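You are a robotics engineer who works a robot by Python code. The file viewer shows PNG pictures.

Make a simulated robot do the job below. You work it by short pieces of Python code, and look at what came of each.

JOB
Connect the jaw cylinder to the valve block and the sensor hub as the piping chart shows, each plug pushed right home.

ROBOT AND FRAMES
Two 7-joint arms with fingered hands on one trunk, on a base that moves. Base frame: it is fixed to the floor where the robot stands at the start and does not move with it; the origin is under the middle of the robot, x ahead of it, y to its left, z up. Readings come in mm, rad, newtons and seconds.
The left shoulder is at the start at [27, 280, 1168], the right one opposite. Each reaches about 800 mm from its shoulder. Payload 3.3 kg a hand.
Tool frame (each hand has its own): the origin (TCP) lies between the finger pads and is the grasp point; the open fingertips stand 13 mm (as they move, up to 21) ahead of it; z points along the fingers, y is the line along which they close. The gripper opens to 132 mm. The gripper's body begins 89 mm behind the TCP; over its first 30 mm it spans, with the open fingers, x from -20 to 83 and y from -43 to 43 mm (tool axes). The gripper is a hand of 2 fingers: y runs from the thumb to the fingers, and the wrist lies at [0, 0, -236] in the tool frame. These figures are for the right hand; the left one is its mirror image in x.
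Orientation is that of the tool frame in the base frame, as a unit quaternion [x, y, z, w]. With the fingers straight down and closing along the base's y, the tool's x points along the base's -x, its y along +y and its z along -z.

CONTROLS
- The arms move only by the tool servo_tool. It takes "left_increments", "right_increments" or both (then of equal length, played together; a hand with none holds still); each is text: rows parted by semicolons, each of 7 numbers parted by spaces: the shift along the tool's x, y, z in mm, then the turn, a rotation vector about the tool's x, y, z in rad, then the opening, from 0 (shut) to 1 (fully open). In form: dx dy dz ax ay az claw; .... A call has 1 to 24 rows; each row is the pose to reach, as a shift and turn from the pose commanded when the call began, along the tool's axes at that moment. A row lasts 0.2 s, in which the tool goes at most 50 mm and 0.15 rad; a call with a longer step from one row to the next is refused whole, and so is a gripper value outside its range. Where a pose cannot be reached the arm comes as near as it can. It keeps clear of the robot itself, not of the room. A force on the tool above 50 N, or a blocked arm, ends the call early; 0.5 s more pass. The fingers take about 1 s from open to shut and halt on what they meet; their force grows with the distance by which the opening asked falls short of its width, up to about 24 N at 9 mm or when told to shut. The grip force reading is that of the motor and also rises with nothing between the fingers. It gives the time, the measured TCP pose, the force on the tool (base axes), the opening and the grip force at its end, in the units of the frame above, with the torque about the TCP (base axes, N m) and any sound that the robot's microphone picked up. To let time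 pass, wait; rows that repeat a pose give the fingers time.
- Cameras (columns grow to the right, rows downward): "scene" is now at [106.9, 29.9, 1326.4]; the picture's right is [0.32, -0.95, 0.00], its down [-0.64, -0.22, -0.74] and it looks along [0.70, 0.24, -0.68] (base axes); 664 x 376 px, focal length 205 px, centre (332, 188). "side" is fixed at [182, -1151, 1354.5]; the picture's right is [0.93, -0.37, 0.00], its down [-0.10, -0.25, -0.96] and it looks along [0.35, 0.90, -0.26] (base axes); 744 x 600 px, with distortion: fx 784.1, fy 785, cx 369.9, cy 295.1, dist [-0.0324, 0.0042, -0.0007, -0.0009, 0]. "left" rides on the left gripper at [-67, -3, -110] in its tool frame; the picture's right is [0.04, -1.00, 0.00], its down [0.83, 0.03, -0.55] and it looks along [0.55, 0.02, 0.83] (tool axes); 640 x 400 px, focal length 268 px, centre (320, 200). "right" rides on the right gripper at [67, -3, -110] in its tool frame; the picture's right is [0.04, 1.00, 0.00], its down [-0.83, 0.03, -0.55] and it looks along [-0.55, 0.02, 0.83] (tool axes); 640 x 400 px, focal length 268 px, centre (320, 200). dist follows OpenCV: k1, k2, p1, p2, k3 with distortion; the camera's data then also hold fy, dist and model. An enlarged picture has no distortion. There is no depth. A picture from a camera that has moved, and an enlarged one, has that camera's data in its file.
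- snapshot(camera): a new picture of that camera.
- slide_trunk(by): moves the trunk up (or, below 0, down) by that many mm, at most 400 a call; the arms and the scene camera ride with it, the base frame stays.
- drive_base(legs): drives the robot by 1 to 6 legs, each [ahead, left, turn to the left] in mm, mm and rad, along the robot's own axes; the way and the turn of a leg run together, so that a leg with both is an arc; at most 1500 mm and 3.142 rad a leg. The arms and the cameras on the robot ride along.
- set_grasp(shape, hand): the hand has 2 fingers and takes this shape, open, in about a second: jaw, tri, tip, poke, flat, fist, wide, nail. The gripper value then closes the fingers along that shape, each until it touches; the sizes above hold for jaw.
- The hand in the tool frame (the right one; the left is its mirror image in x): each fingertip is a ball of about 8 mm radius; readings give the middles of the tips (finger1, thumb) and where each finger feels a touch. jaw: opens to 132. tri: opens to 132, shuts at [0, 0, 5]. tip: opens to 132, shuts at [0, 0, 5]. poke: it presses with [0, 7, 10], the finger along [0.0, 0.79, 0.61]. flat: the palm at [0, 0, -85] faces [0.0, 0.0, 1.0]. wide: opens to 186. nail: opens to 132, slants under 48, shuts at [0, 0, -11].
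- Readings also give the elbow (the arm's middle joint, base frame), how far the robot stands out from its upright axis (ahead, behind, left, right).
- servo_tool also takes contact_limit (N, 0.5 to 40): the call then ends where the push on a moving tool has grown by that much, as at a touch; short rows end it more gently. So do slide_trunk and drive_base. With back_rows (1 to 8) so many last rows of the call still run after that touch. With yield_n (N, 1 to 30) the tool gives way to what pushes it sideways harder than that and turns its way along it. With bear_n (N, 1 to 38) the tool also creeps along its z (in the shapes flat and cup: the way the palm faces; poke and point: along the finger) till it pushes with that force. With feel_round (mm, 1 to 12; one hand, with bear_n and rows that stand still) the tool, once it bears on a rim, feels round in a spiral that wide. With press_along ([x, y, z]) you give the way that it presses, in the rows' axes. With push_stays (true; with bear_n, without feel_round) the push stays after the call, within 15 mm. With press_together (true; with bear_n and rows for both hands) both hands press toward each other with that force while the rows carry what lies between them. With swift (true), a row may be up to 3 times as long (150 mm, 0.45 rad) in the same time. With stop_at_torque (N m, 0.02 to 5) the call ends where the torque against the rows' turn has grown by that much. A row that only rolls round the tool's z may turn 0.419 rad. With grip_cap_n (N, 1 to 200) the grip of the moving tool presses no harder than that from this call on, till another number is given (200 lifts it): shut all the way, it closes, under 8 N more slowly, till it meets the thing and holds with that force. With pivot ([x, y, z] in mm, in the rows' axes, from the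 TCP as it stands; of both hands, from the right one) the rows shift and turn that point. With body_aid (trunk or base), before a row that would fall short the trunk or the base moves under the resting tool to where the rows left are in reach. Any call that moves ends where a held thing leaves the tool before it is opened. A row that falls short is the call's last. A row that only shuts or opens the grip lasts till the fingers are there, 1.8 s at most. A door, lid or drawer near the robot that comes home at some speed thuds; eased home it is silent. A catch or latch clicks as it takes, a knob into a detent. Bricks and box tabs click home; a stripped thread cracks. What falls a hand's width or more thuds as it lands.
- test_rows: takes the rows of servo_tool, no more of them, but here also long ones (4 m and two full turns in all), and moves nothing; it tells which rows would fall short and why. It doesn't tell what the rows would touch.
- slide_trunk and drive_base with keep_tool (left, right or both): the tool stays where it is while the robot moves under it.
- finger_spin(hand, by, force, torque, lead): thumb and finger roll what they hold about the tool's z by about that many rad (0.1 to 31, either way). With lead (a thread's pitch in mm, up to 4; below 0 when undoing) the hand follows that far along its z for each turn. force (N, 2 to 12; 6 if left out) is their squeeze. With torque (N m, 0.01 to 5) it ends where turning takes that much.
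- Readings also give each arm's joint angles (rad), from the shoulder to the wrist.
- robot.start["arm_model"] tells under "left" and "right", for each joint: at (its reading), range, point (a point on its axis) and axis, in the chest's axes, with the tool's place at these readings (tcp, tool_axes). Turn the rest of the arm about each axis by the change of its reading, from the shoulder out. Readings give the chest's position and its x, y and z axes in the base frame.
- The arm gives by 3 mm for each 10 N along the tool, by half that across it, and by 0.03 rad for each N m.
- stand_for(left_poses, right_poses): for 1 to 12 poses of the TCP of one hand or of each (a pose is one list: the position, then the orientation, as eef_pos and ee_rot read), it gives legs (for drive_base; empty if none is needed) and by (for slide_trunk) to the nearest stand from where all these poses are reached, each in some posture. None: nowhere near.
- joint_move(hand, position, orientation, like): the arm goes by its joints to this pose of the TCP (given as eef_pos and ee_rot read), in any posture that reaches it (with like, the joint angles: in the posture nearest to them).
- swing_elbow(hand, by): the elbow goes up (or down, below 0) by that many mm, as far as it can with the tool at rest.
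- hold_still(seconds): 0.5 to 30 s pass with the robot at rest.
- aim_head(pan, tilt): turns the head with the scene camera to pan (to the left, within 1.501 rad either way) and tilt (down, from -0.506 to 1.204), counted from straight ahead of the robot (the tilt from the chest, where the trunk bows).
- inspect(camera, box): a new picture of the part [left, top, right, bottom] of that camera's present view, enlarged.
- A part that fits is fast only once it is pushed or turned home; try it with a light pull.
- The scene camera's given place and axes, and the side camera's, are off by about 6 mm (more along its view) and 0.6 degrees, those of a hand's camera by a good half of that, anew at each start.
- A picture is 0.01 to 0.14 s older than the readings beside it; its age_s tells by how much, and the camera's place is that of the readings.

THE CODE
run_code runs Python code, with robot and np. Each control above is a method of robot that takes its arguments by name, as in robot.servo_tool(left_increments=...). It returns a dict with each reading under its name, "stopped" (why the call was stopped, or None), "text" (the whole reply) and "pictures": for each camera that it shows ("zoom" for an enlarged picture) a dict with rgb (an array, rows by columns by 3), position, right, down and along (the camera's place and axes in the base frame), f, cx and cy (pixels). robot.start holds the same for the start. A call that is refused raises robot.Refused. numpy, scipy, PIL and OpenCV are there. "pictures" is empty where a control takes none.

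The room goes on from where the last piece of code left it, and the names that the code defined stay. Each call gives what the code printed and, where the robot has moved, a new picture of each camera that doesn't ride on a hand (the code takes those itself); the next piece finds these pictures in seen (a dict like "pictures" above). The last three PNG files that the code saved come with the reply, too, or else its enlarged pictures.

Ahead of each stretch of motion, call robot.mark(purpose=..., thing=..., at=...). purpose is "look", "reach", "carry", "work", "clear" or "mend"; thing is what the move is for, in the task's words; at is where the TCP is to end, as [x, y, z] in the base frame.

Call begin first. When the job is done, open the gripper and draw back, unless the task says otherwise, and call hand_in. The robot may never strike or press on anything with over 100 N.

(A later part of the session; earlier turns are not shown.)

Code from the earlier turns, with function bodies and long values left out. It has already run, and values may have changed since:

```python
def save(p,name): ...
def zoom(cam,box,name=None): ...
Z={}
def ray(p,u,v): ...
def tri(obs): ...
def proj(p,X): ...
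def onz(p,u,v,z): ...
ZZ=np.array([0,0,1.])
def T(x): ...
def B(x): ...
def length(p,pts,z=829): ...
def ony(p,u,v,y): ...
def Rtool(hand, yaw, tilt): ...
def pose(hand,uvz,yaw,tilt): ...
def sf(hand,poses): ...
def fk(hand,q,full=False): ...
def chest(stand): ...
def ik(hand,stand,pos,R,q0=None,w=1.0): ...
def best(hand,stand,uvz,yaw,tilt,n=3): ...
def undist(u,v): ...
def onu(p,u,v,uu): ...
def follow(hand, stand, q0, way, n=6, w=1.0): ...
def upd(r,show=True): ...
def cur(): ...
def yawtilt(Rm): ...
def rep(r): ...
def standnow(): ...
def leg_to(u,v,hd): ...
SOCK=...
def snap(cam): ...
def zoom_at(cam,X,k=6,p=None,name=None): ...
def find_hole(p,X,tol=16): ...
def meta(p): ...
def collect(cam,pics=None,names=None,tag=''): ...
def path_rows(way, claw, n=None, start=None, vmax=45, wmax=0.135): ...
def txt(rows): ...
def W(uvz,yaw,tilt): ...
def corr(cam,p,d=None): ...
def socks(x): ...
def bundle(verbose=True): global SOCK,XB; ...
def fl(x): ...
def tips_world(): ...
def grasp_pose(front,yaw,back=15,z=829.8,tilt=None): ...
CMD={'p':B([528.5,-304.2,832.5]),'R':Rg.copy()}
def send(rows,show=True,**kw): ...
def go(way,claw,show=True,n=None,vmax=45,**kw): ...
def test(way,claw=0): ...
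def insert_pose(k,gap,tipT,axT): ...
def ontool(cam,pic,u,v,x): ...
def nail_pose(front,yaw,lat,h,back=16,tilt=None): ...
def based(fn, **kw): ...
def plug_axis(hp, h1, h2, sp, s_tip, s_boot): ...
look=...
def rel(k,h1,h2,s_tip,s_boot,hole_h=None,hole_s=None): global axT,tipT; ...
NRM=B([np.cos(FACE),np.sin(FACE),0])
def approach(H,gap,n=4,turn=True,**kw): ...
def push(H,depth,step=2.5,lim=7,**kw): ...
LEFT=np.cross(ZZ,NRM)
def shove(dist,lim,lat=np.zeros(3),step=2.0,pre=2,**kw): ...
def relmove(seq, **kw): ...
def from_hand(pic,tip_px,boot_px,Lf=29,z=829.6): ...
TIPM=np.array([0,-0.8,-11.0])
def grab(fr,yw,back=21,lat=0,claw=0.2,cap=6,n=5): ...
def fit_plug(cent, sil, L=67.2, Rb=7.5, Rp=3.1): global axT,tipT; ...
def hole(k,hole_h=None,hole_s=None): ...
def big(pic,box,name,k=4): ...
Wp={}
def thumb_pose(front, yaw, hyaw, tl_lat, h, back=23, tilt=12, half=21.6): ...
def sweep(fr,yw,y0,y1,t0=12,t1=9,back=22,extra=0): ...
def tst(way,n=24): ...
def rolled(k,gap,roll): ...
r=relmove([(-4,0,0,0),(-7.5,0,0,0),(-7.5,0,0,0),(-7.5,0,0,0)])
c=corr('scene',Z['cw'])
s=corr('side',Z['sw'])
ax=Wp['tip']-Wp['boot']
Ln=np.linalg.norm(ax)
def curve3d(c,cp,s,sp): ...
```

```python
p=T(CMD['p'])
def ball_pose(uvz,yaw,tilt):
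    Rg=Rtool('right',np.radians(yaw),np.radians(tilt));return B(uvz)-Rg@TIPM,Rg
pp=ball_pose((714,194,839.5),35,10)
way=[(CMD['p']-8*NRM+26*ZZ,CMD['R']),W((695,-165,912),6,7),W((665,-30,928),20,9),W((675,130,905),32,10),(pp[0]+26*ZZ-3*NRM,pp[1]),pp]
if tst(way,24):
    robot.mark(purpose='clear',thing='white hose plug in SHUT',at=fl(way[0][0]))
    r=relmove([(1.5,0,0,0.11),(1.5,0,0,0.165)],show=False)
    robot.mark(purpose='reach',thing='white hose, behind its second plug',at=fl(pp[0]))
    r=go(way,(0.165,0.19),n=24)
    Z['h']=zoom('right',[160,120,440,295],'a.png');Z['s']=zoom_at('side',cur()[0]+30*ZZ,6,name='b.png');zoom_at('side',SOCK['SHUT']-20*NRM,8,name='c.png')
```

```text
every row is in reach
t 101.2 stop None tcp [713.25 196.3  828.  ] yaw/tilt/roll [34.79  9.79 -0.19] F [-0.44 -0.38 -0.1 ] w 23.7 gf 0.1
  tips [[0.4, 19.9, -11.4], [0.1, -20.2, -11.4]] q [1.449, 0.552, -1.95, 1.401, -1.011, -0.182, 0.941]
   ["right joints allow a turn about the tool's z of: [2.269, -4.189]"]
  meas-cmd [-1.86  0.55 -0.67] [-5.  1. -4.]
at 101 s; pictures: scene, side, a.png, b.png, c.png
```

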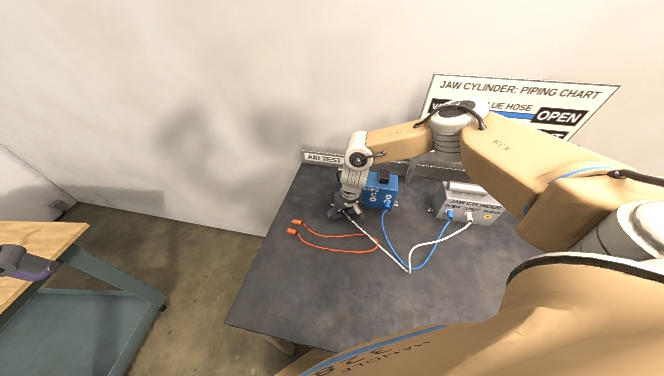

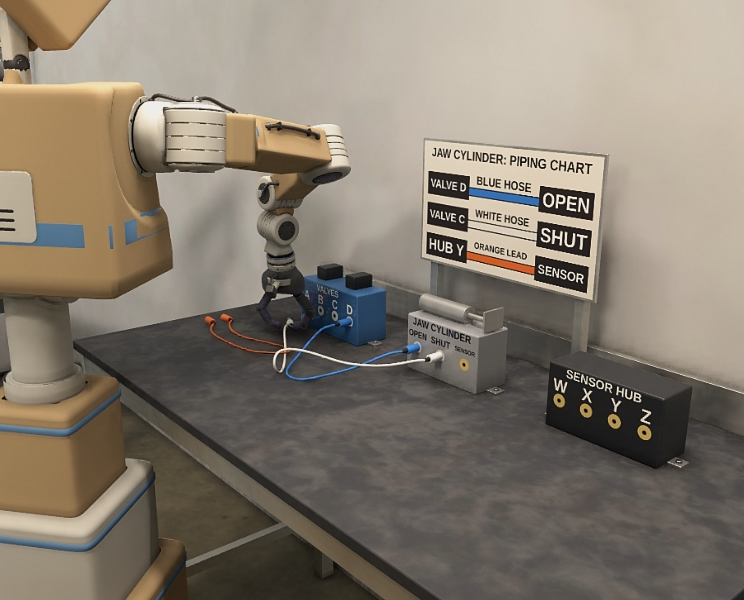

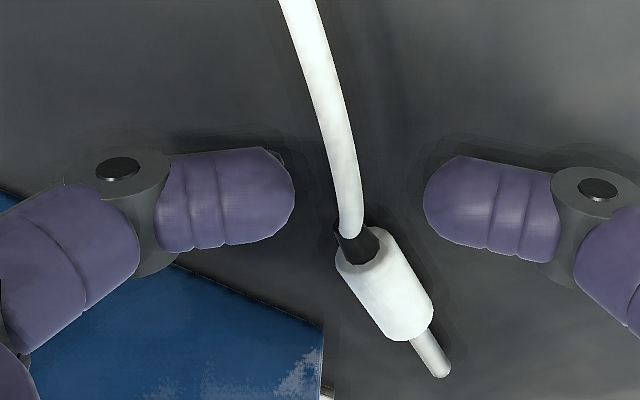

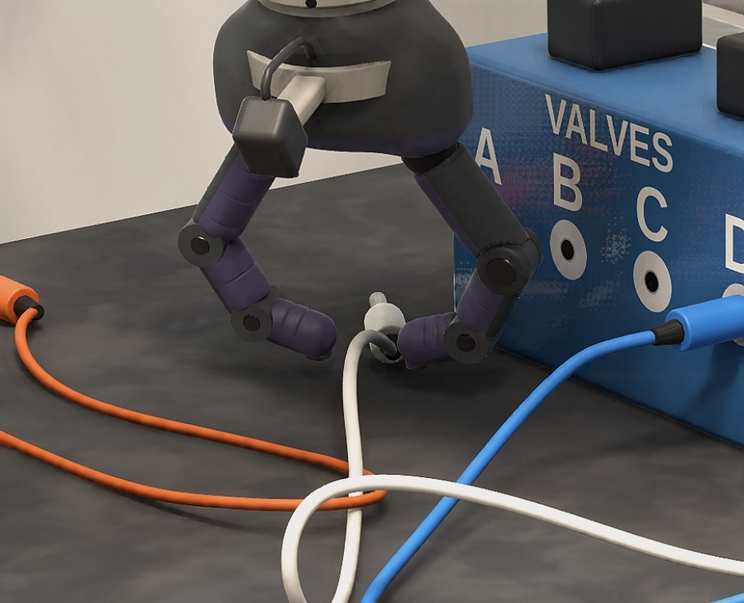

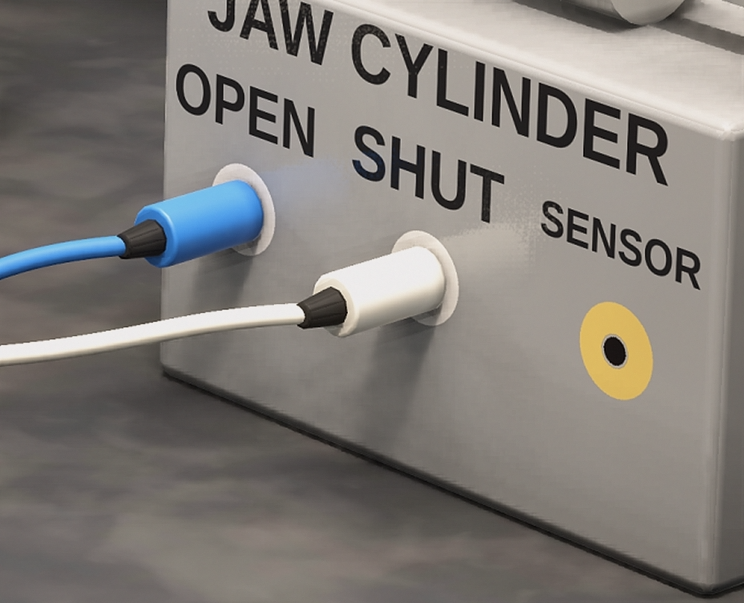

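```python
p=T(CMD['p'])
robot.mark(purpose='work',thing='white hose, drawing its plug clear of the valve block',at=fl(B(p+[-56,4,0])))
r=send([[0,-1,0,0,0,0,0.08],[0,-1.5,0,0,0,0,0],[0,-1.5,0,0,0,0,0]],grip_cap_n=5)
r=go([W(p+[-56,4,0],28,10)],0,n=8)
Z['h']=zoom('right',[160,120,440,295],'a.png');Z['s']=zoom_at('side',cur()[0]+30*ZZ,6,name='b.png');zoom('scene',[270,170,500,300],'c.png')
```

```text
t 103.1 stop None tcp [714.95 194.78 826.9 ] yaw/tilt/roll [34.79  9.79 -0.19] F [-0.44 -0.06  0.3 ] w 0.1 gf 4.5
  tips [[-0.1, 7.3, -10.0], [0.1, -10.2, -11.9]] q [1.447, 0.555, -1.95, 1.401, -1.009, -0.182, 0.937]
   ["right joints allow a turn about the tool's z of: [2.269, -4.189]"]
  meas-cmd [-1.02  0.26 -1.77] [-5.  1. -4.]
t 105.7 stop None tcp [658.87 199.75 827.7 ] yaw/tilt/roll [27.99  9.89 -0.27] F [0.35 0.09 0.  ] w 0.1 gf 5.1
  tips [[-0.1, 7.3, -10.0], [0.1, -10.2, -11.9]] q [1.412, 0.52, -1.897, 1.592, -1.11, -0.323, 1.258]
   ["right joints allow a turn about the tool's z of: [1.92, -4.538]"]
  meas-cmd [-0.23  0.   -0.97] [-5. -0. -0.]
at 106 s; pictures: scene, side, a.png, b.png, c.png
```

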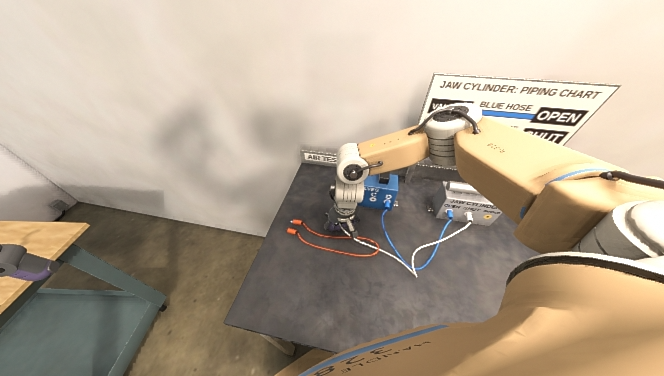

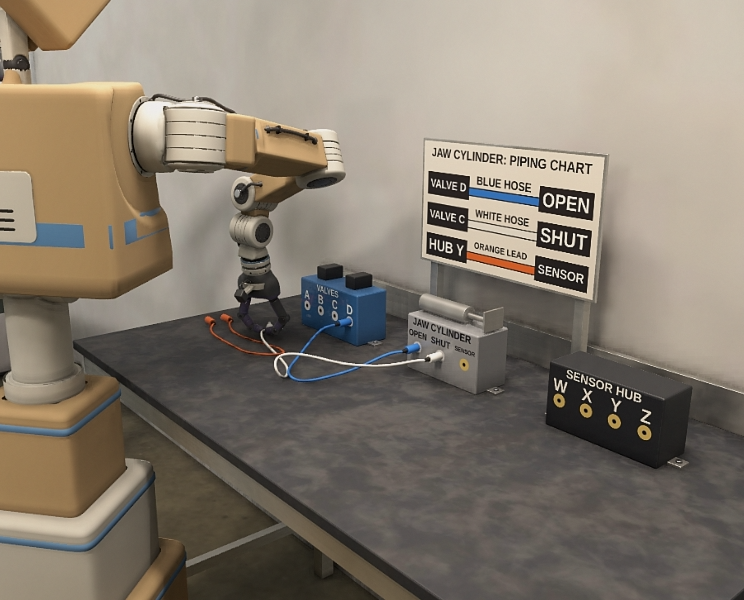

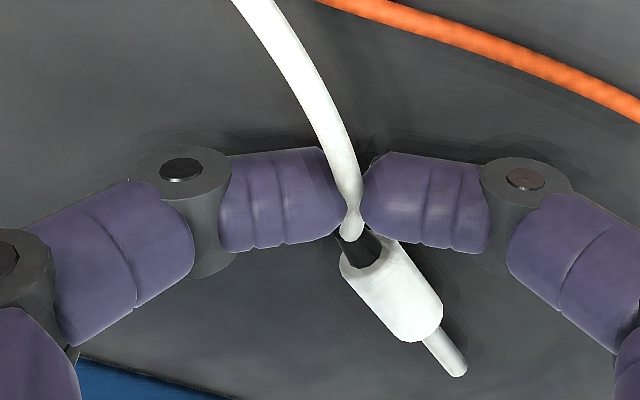

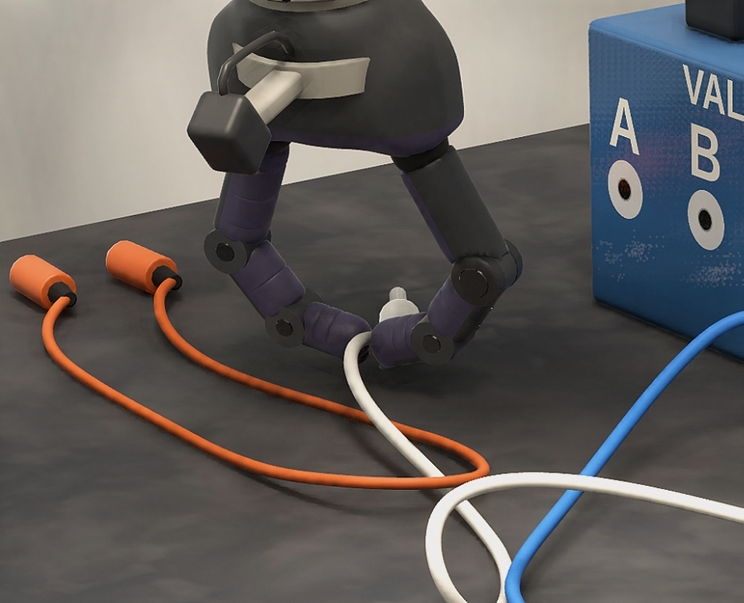

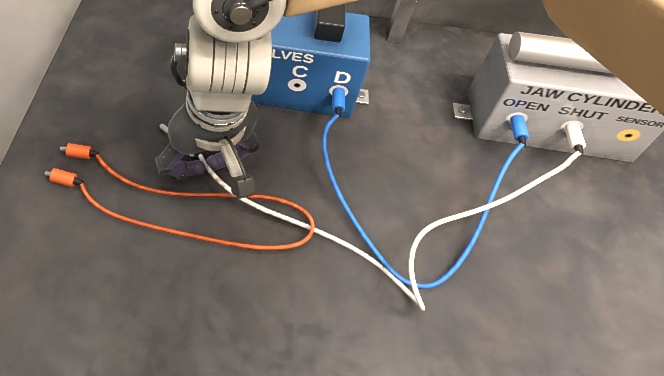

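```python
fr,yw=from_hand(Z['h'],(457,369),(352,240))
hv=nail_pose(fr,yw,0,13,back=21)
robot.mark(purpose='reach',thing='second white hose plug',at=fl(hv[0]-13*ZZ))
rows=path_rows([(hv[0]+(CMD['p']-cur()[0]),hv[1])],0.22,start=(CMD['p'],CMD['R']),n=7)
rows=np.vstack([[0,0,0,0,0,0,0.2],rows])
r=send(rows)
Z['h']=zoom('right',[160,120,440,295],'a.png');Z['s']=zoom_at('side',cur()[0]+30*ZZ,6,name='b.png')
```

```text
front [696.94 233.72 829.6 ] yaw 57.9 len 61.9
t 108.5 stop None tcp [686.07 217.35 831.2 ] yaw/tilt/roll [57.99  8.9  -0.03] F [-0.38  0.13  0.6 ] w 28.0 gf 0.0
  tips [[0.2, 22.2, -9.9], [-0.4, -23.7, -12.0]] q [1.487, 0.513, -2.004, 1.442, -0.956, -0.115, 0.616]
   ["right joints allow a turn about the tool's z of: [2.618, -3.84]"]
  meas-cmd [-0.17 -0.47 -0.96] [-2.  1.  2.]
at 109 s; pictures: scene, side, a.png, b.png
```

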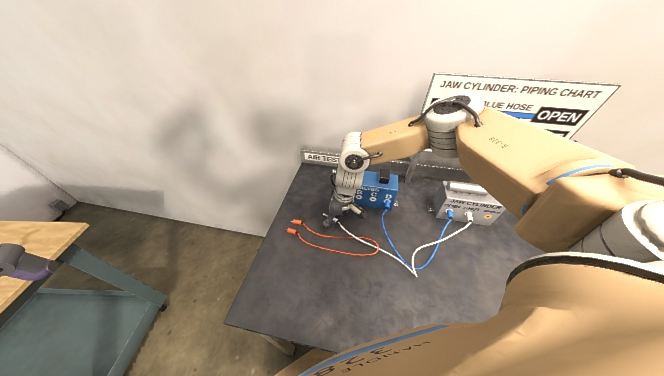

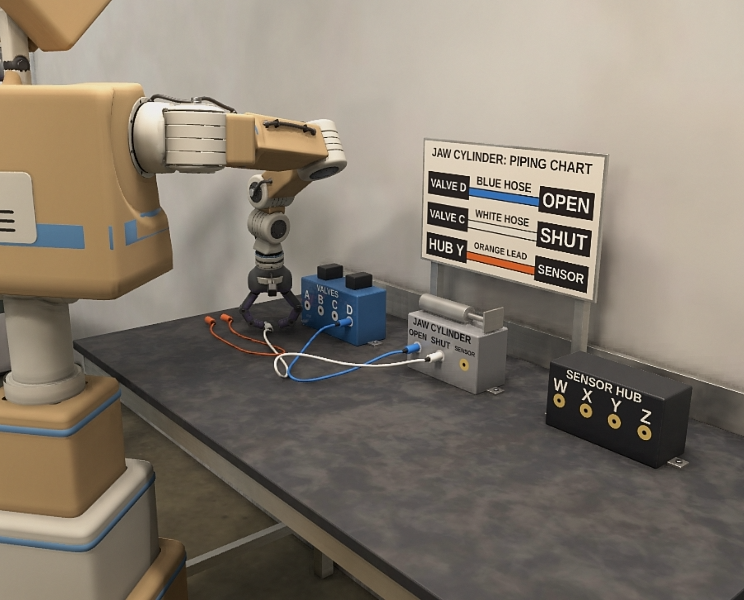

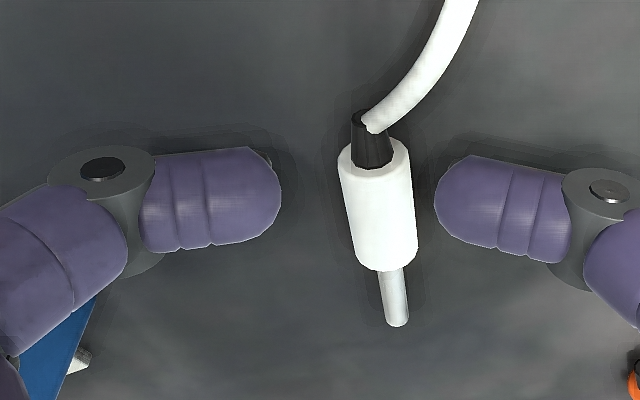

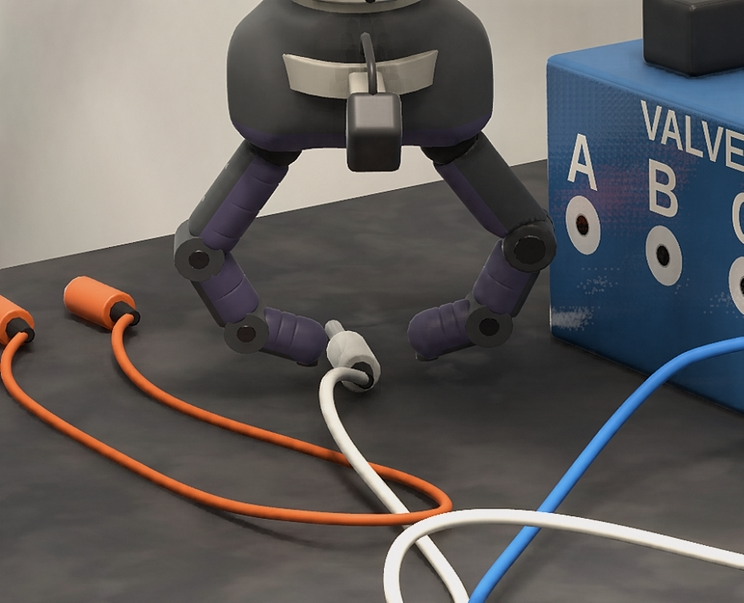

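```python
fr,yw=from_hand(Z['h'],(397,319),(366,118))
r=grab(fr,yw,back=21,lat=0,n=5,cap=7,claw=0.22)
Z['h']=zoom('right',[200,140,440,290],'a.png');Z['s']=zoom_at('side',B(fr),8,name='b.png')
```

```text
front [695.97 243.22 829.6 ] yaw 67.2 len 66.6
t 109.8 stop None tcp [688.64 225.87 817.9 ] yaw/tilt/roll [67.36  8.76 -0.03] F [-0.12  0.57  1.2 ] w 28.0 gf 0.1
  tips [[0.1, 21.5, -10.6], [-0.4, -23.7, -12.0]] q [1.468, 0.475, -2.039, 1.358, -0.902, -0.059, 0.424]
   ['right_touch: [[4.4, 16.9, -3.3], [5.1, -17.4, -2.6]]', "right joints allow a turn about the tool's z of: [2.967, -3.665]"]
  meas-cmd [ 0.7  -0.35 -0.3 ] [-4.  1.  2.]
t 111.1 stop None tcp [686.84 225.22 818.  ] yaw/tilt/roll [67.36  8.76 -0.03] F [0.04 0.73 5.8 ] w 15.6 gf 1.1
  tips [[0.1, 13.4, -11.0], [-0.7, -16.0, -12.6]] q [1.466, 0.473, -2.039, 1.351, -0.899, -0.058, 0.421]
   ['right_mean force: [0.17, 0.03, 4.25]', 'right_touch: [[4.1, 7.8, -6.1], [3.6, -9.0, -4.8]]', "right joints allow a turn about the tool's z of: [2.967, -3.665]"]
  meas-cmd [0. 0. 0.] [0. 0. 0.]
at 111 s; pictures: scene, side, a.png, b.png
```

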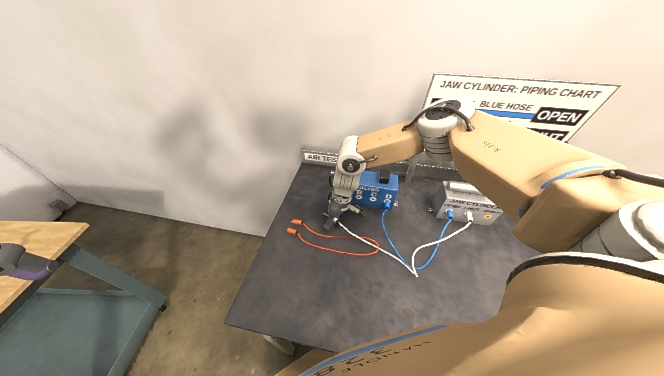

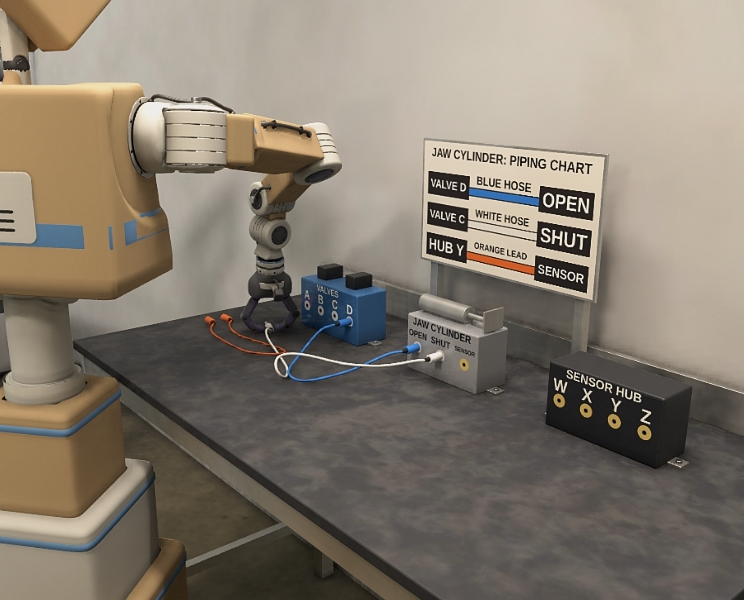

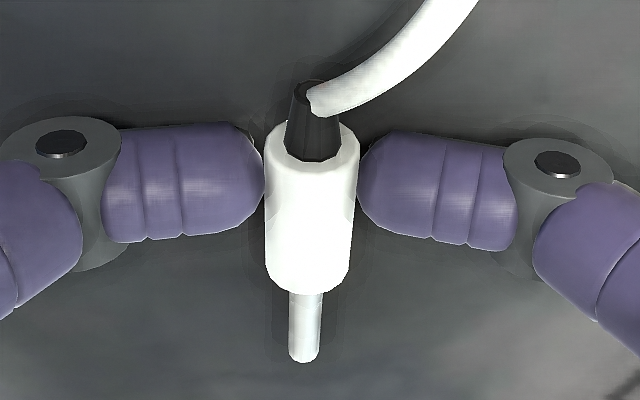

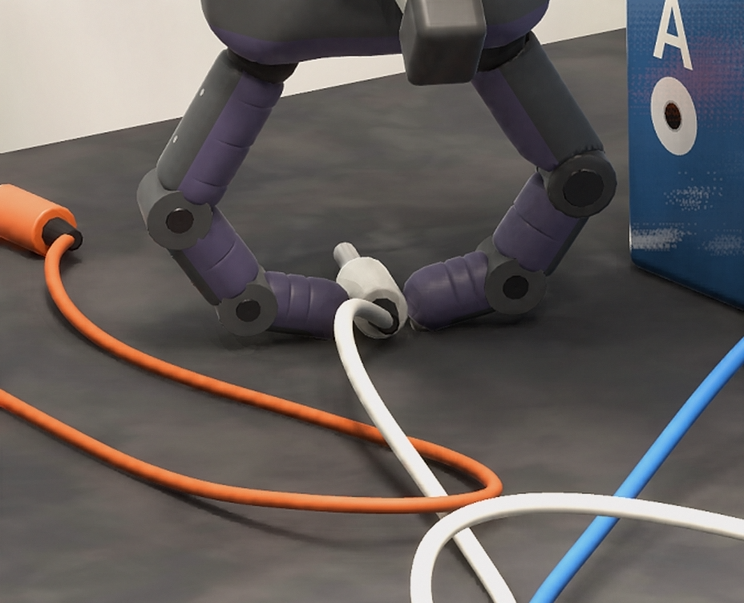

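```python
r=send([[0,0,0,0,0,0,0]]*3,grip_cap_n=7)
Z['h']=zoom('right',[200,140,440,290],'a.png')
```

```text
t 111.9 stop None tcp [687.6  226.23 815.5 ] yaw/tilt/roll [67.36  8.76 -0.03] F [1.08 0.69 3.6 ] w 12.9 gf 6.9
  tips [[0.1, 12.5, -11.9], [-0.2, -15.5, -13.5]] q [1.464, 0.471, -2.04, 1.351, -0.899, -0.059, 0.421]
   ['right_mean force: [0.05, 0.33, 3.61]', 'right_touch: [[0.7, 8.3, -9.9], [0.7, -8.5, -9.6]]', "right joints allow a turn about the tool's z of: [2.967, -3.665]"]
  meas-cmd [ 0.76  1.01 -2.5 ] [0. 0. 0.]
at 112 s; pictures: scene, side, a.png
```

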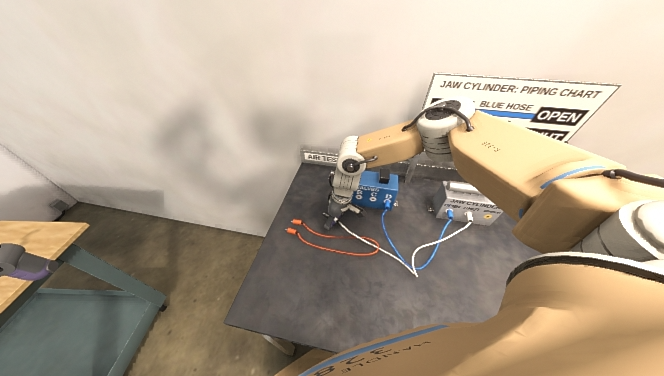

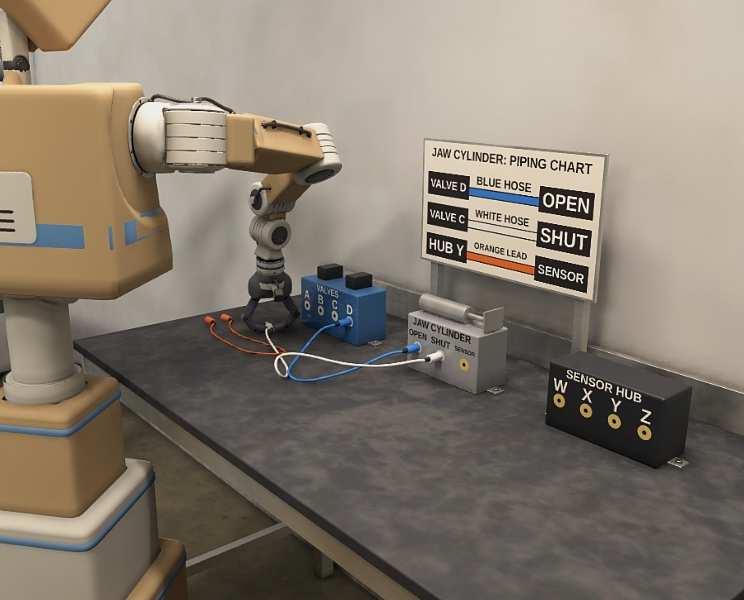

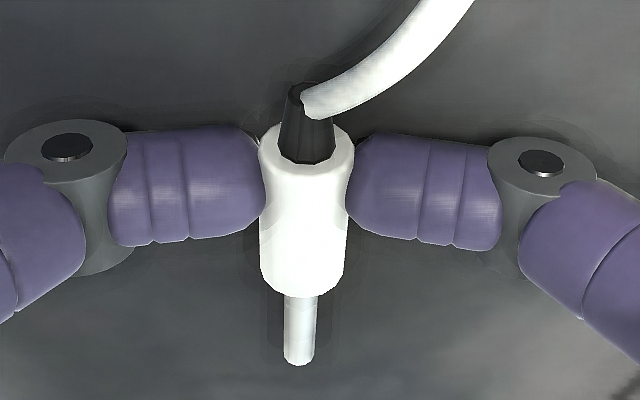

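```python
CMD['p']=B([687.4,225.8,816.2])
tipT=np.array([-50.5,-2.2,-7.5]);axT=np.array([-0.994,-0.01,0.11]);axT/=np.linalg.norm(axT)
pi,Ri=rolled('C',12,-16);print(T(pi),yawtilt(Ri))
p=T(CMD['p'])
way=[W(p+[0,0,22],66,9),W((678,175,866),35,8),(pi-18*NRM+8*LEFT+3*ZZ,Ri),(pi,Ri)]
if tst(way,20):
    robot.mark(purpose='carry',thing='white hose plug to VALVE C',at=fl(pi))
    r=go(way,0,n=20)
    hp,sp=look('C',2.4)
    zoom('scene',[270,170,500,300],'c.png')
```

```text
[710.72 101.5  859.13] [ -0.09   6.4  -15.99]
every row is in reach
t 116.2 stop None tcp [711.99 101.06 857.7 ] yaw/tilt/roll [ -0.07   6.63 -16.1 ] F [-0.41  0.35 -0.4 ] w 11.1 gf 2.7
  tips [[0.5, 12.8, -11.1], [0.2, -14.3, -12.3]] q [1.599, 0.461, -2.159, 1.407, -1.285, 0.014, 1.634]
   ['right_touch: [[0.9, 6.4, -10.2], [0.7, -8.1, -10.6]]', "right joints allow a turn about the tool's z of: [1.396, -4.712]"]
  meas-cmd [ 1.26 -0.44 -1.43] [-2. -4.  2.]
right pred tip [319.96 253.47] pred boot [333.66  11.65] pred hole [318.16 284.52] found [318.41 286.02]
side pred tip [420.63 276.02] pred boot [210.42 324.95] pred hole [452.76 263.71] found [452.85 263.93]
at 116 s; pictures: scene, side, a.png, b.png, c.png
```

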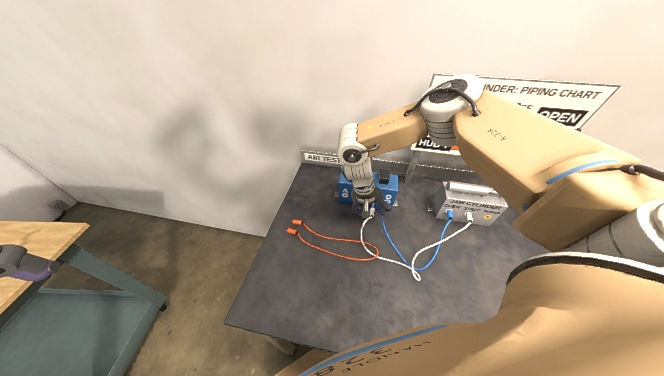

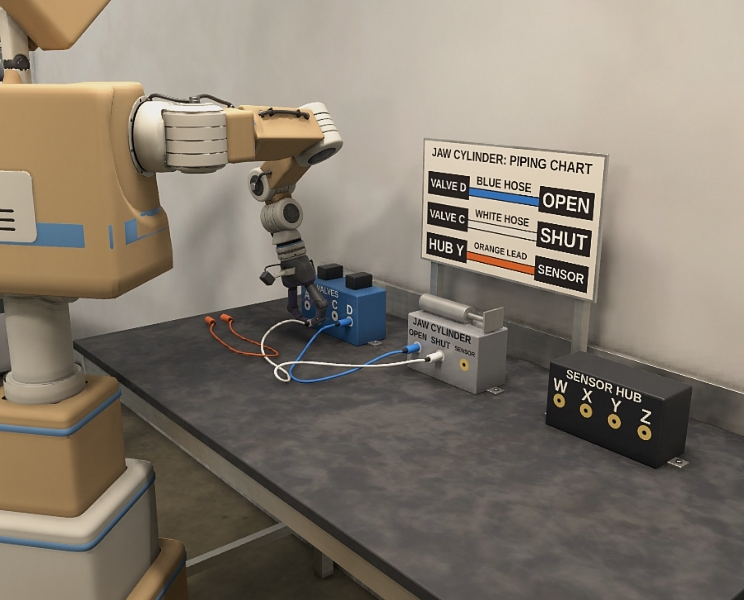

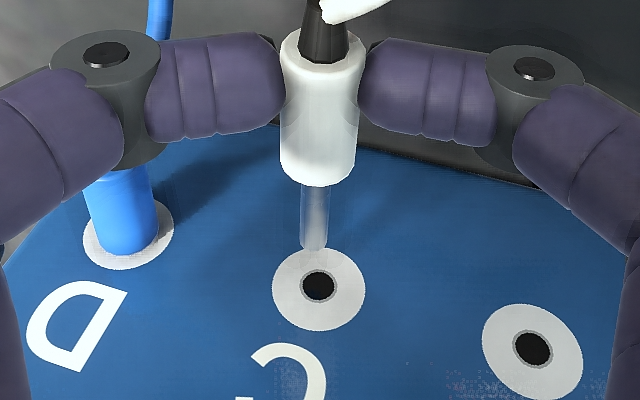

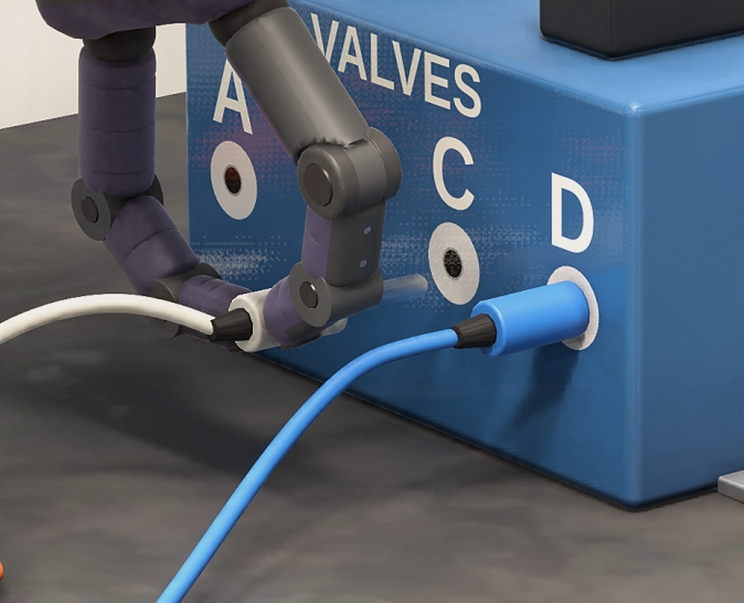

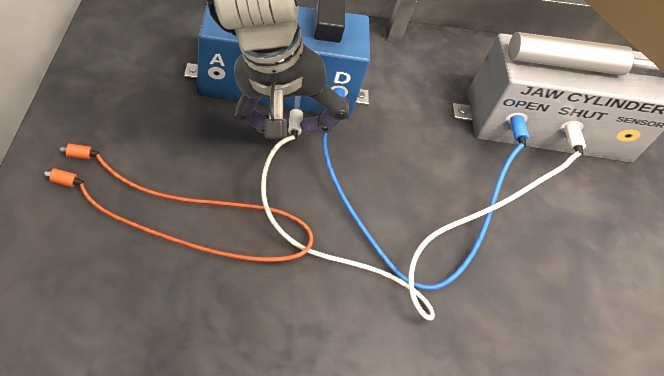

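```python
big(Z['sp'],(195,240,475,370),'a.png',3);big(Z['hp'],(250,0,390,340),'b.png',3)
```

```text
at 116 s; pictures: a.png, b.png
```

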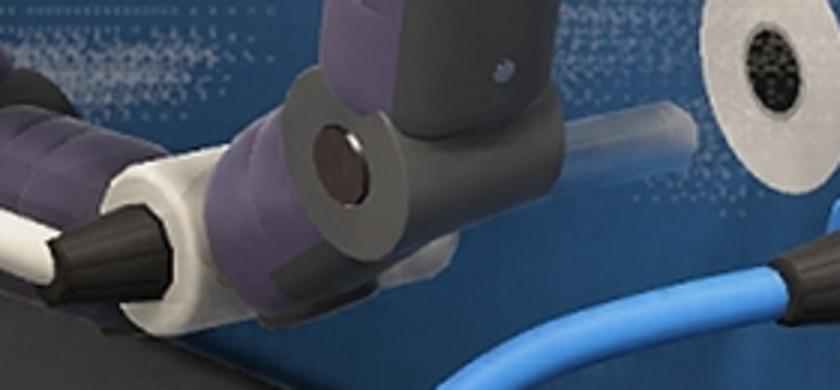

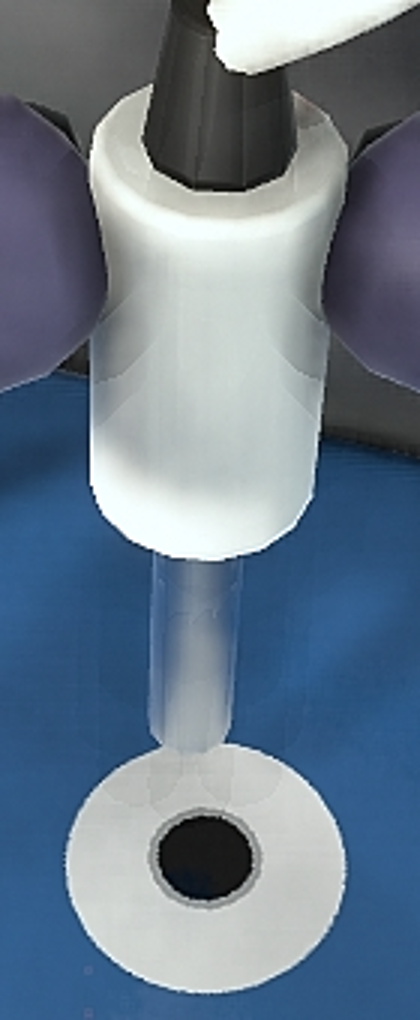

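```python
hp,sp=Z['hp'],Z['sp']
fit_plug([('side',sp,0,(210,329.3),0.4),('side',sp,67.2,(423.3,284.7),(0.8,0.3)),('right',hp,0,(325,1),(0.4,1.2)),('right',hp,67.2,(313.7,241.7),(0.3,1.0))],
 [('side',sp,q,'b') for q in[(245,294.3),(266.7,289.3),(251.7,352),(335,333.3)]]+[('side',sp,q,'p') for q in[(386.7,280),(415,273.7),(385,304),(421.7,296)]]+
 [('right',hp,q,'b') for q in[(280.3,116.7),(280,160),(359.3,111.7),(355,161.7)]]+[('right',hp,q,'p') for q in[(300.3,193.3),(299.3,236.7),(330.7,193.3),(328,238.3)]])
H=hole('C',hole_s=np.array([452.85,263.5]))
robot.mark(purpose='work',thing='white hose plug into VALVE C',at=fl(cur()[0]+42*NRM))
r=approach(H,2.5,n=5)
hp,sp=look('C',2.4)
big(Z['hp'],(250,150,390,340),'c.png',4)
```

```text
tip [760.24 100.44 869.38] yaw -0.8 pitch -0.2 R 7.43 res [ 0.3  1.4 -0.4 -0.6  0.1 -0.2 -0.3  0.3 -0.6 -0.2 -0.1  0.4 -0.4 -0.4 -1.  -0.5 -0.4  0.3 -0.4  0.8  1.1  1.   0.3  1.1 -0.2]
tipT [-49.18  -3.79  -5.64] axT [-0.99 -0.01  0.12]
hole [772.22 102.78 872.13] resid in hand [-0.   -1.12] hole-tip (along,left,up) [11.95  2.48  2.75]
t 117.7 stop None tcp [721.77 103.13 859.4 ] yaw/tilt/roll [ -0.2    6.66 -15.97] F [ 0.38 -0.13 -0.8 ] w 11.1 gf 2.8
  tips [[0.5, 12.8, -11.1], [0.2, -14.3, -12.3]] q [1.602, 0.45, -2.164, 1.354, -1.283, 0.033, 1.595]
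   ['right_touch: [[0.3, 5.9, -9.4], [-0.2, -8.0, -11.7]]', "right joints allow a turn about the tool's z of: [1.396, -4.712]"]
  meas-cmd [ 1.54 -0.61 -2.35] [ 0. -2. -3.]
right pred tip [319.81 252.25] pred boot [330.14  12.99] pred hole [319.73 261.47] found None
side pred tip [423.03 277.17] pred boot [213.41 323.86] pred hole [428.61 271.77] found None
at 118 s; pictures: scene, side, a.png, b.png, c.png
```

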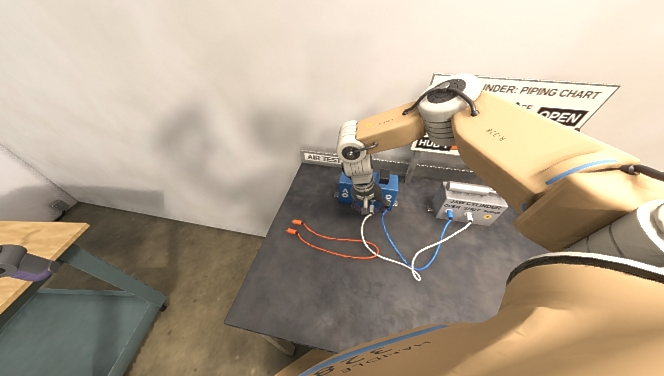

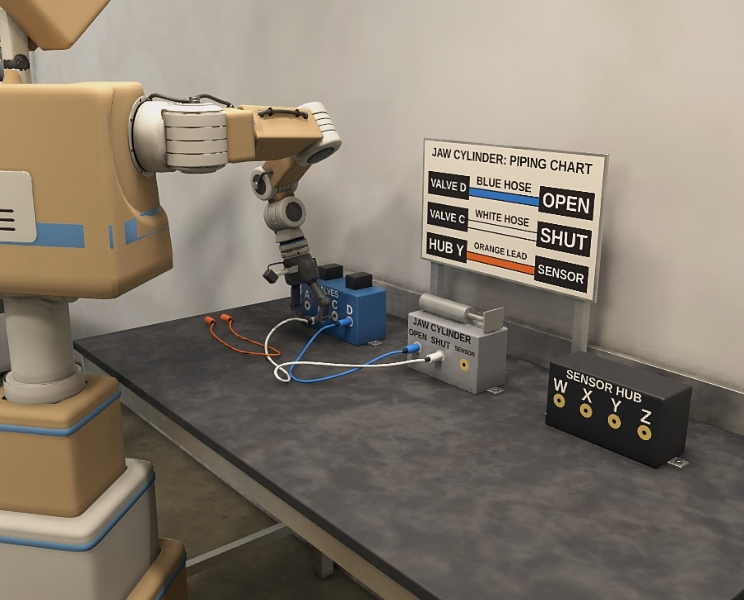

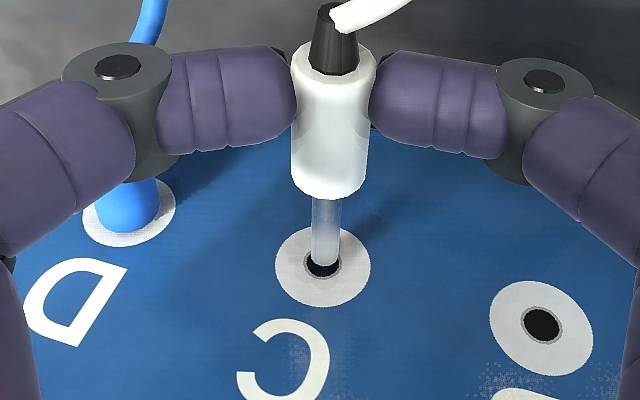

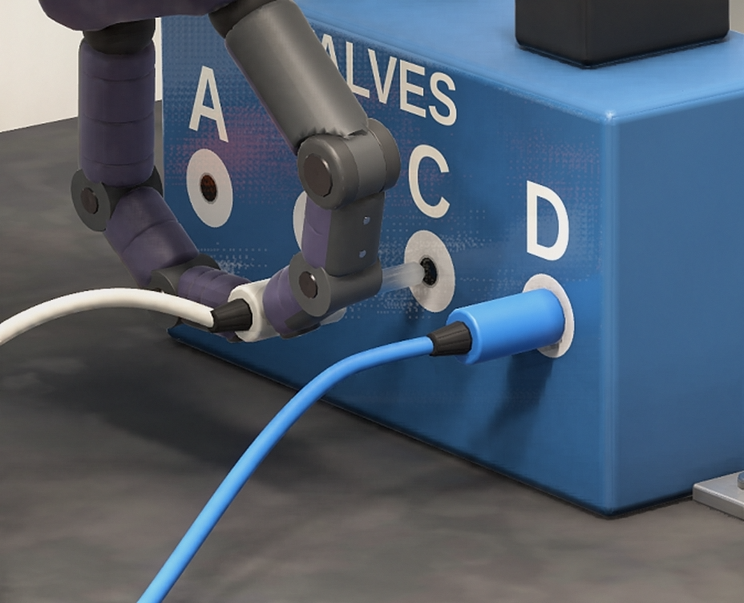

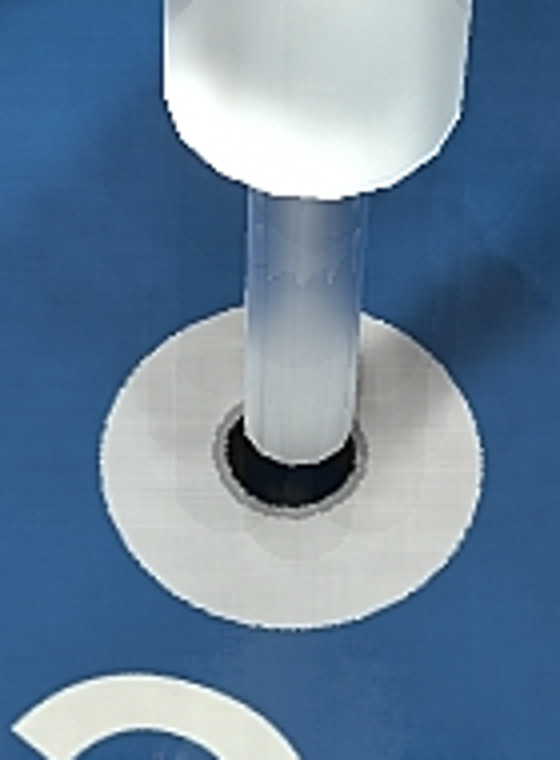

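```python
r=shove(11,5,lat=-0.45*LEFT-0.3*ZZ,step=2.5,pre=0)
Z['hp']=zoom('right',[200,140,440,290],'c.png')
if not r['stopped']:
    r=shove(25.5,20,step=2,pre=2,grip_cap_n=24)
Z['hp']=zoom('right',[200,140,440,290],'a.png');Z['sp']=zoom_at('side',SOCK['C']-20*NRM,8,name='b.png')
print([proj(corr('side',Z['sp']),SOCK['C']-d*NRM) for d in(0,28,38,42)])
```

```text
t 119.0 stop None tcp [732.27 103.9  861.4 ] yaw/tilt/roll [ -0.2    6.66 -15.97] F [-0.7  -0.19  0.3 ] w 11.1 gf 3.3
  tips [[0.5, 12.8, -11.1], [0.2, -14.3, -12.3]] q [1.6, 0.445, -2.175, 1.295, -1.274, 0.054, 1.545]
   ['right_touch: [[0.5, 6.4, -10.1], [-0.2, -7.9, -10.6]]', "right joints allow a turn about the tool's z of: [1.571, -4.712]"]
  meas-cmd [ 1.05  0.73 -0.05] [ 0. -2. -3.]
  tip depth 8.29607478185435
t 122.4 stop None tcp [753.3 103.  859.3] yaw/tilt/roll [  0.18   6.46 -16.2 ] F [-10.85  -1.18  -0.3 ] w 9.4 gf 23.8
  tips [[0.5, 10.7, -11.7], [0.1, -12.7, -12.0]] q [1.587, 0.417, -2.201, 1.154, -1.257, 0.106, 1.44]
   ['right_touch: [[0.5, 6.8, -10.9], [0.2, -8.0, -10.4]]', "right joints allow a turn about the tool's z of: [1.745, -4.538]", 'heard: snap']
  meas-cmd [-3.42  0.14 -2.15] [-4.  2.  2.]
  tip depth 29.368951445376695
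[array([420.61, 271.77]), array([334.72, 291.25]), array([303.61, 298.31]), array([291.09, 301.15])]
at 122 s; pictures: scene, side, c.png, a.png, b.png
```

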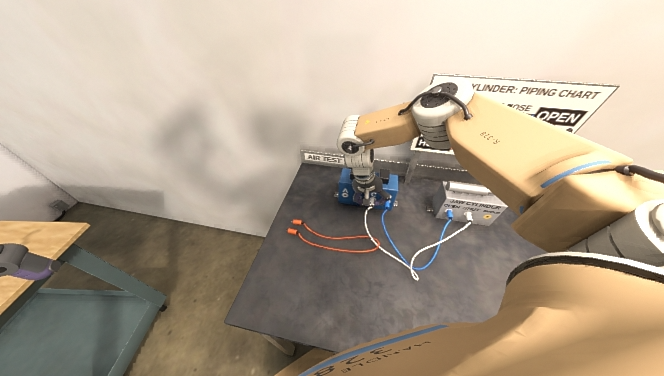

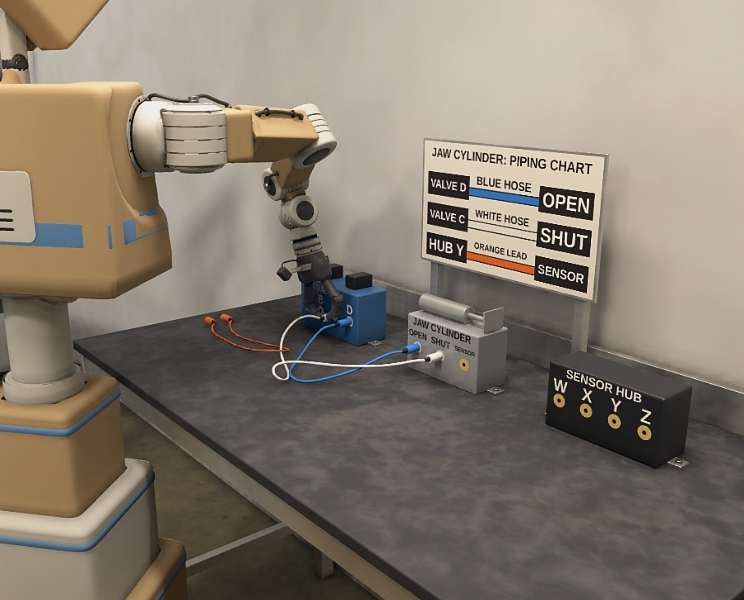

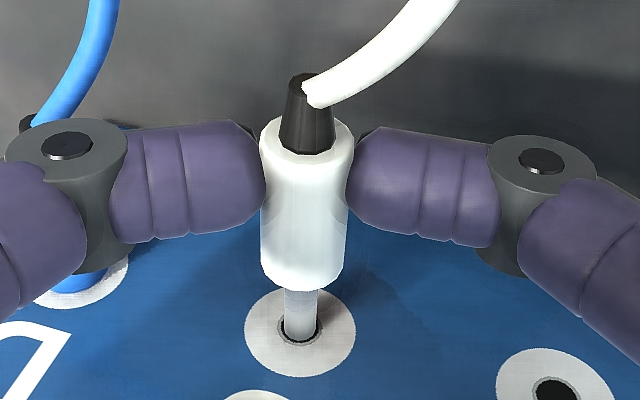

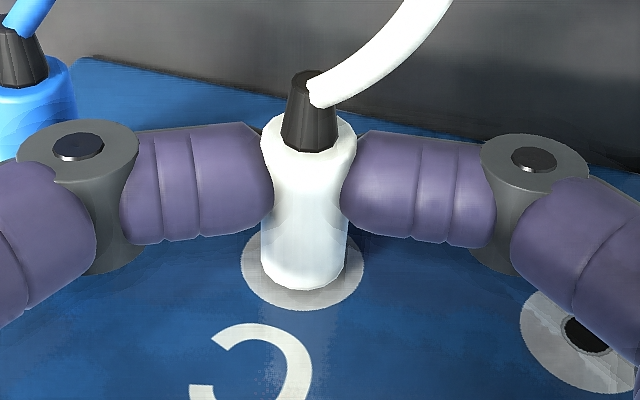

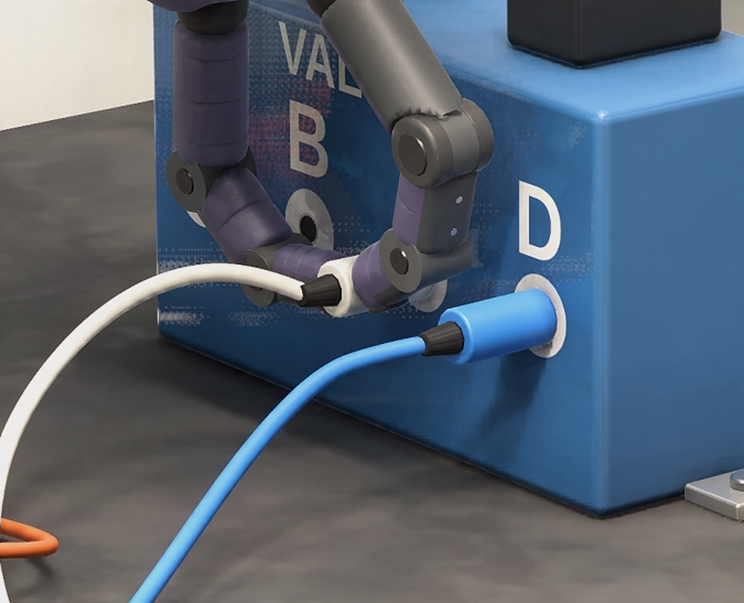

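```python
r=relmove([(-4,0,-0.5,0),(-7.5,0,-0.5,0),(-7.5,0,-0.5,0),(-7.5,0,-0.5,0)])
Z['co']=zoom('scene',[275,200,385,262],'a.png');Z['so']=zoom('side',[195,290,335,400],'b.png');Z['call']=zoom('scene',[270,170,500,300],'c.png')
```

```text
t 123.5 stop None tcp [750.89 102.12 860.  ] yaw/tilt/roll [ -0.08   6.77 -16.01] F [4.87 0.35 0.3 ] w 8.8 gf 24.0
  tips [[0.5, 10.7, -11.7], [0.1, -12.7, -12.0]] q [1.592, 0.429, -2.19, 1.19, -1.262, 0.086, 1.463]
   ['right_mean force: [4.82, 1.89, 0.12]', 'right_touch: [[-0.1, 6.7, -10.8], [0.2, -7.2, -11.4]]', "right joints allow a turn about the tool's z of: [1.571, -4.538]"]
  meas-cmd [ 1.67 -0.82 -0.95] [-0. -3. -1.]
at 124 s; pictures: scene, side, a.png, b.png, c.png
```

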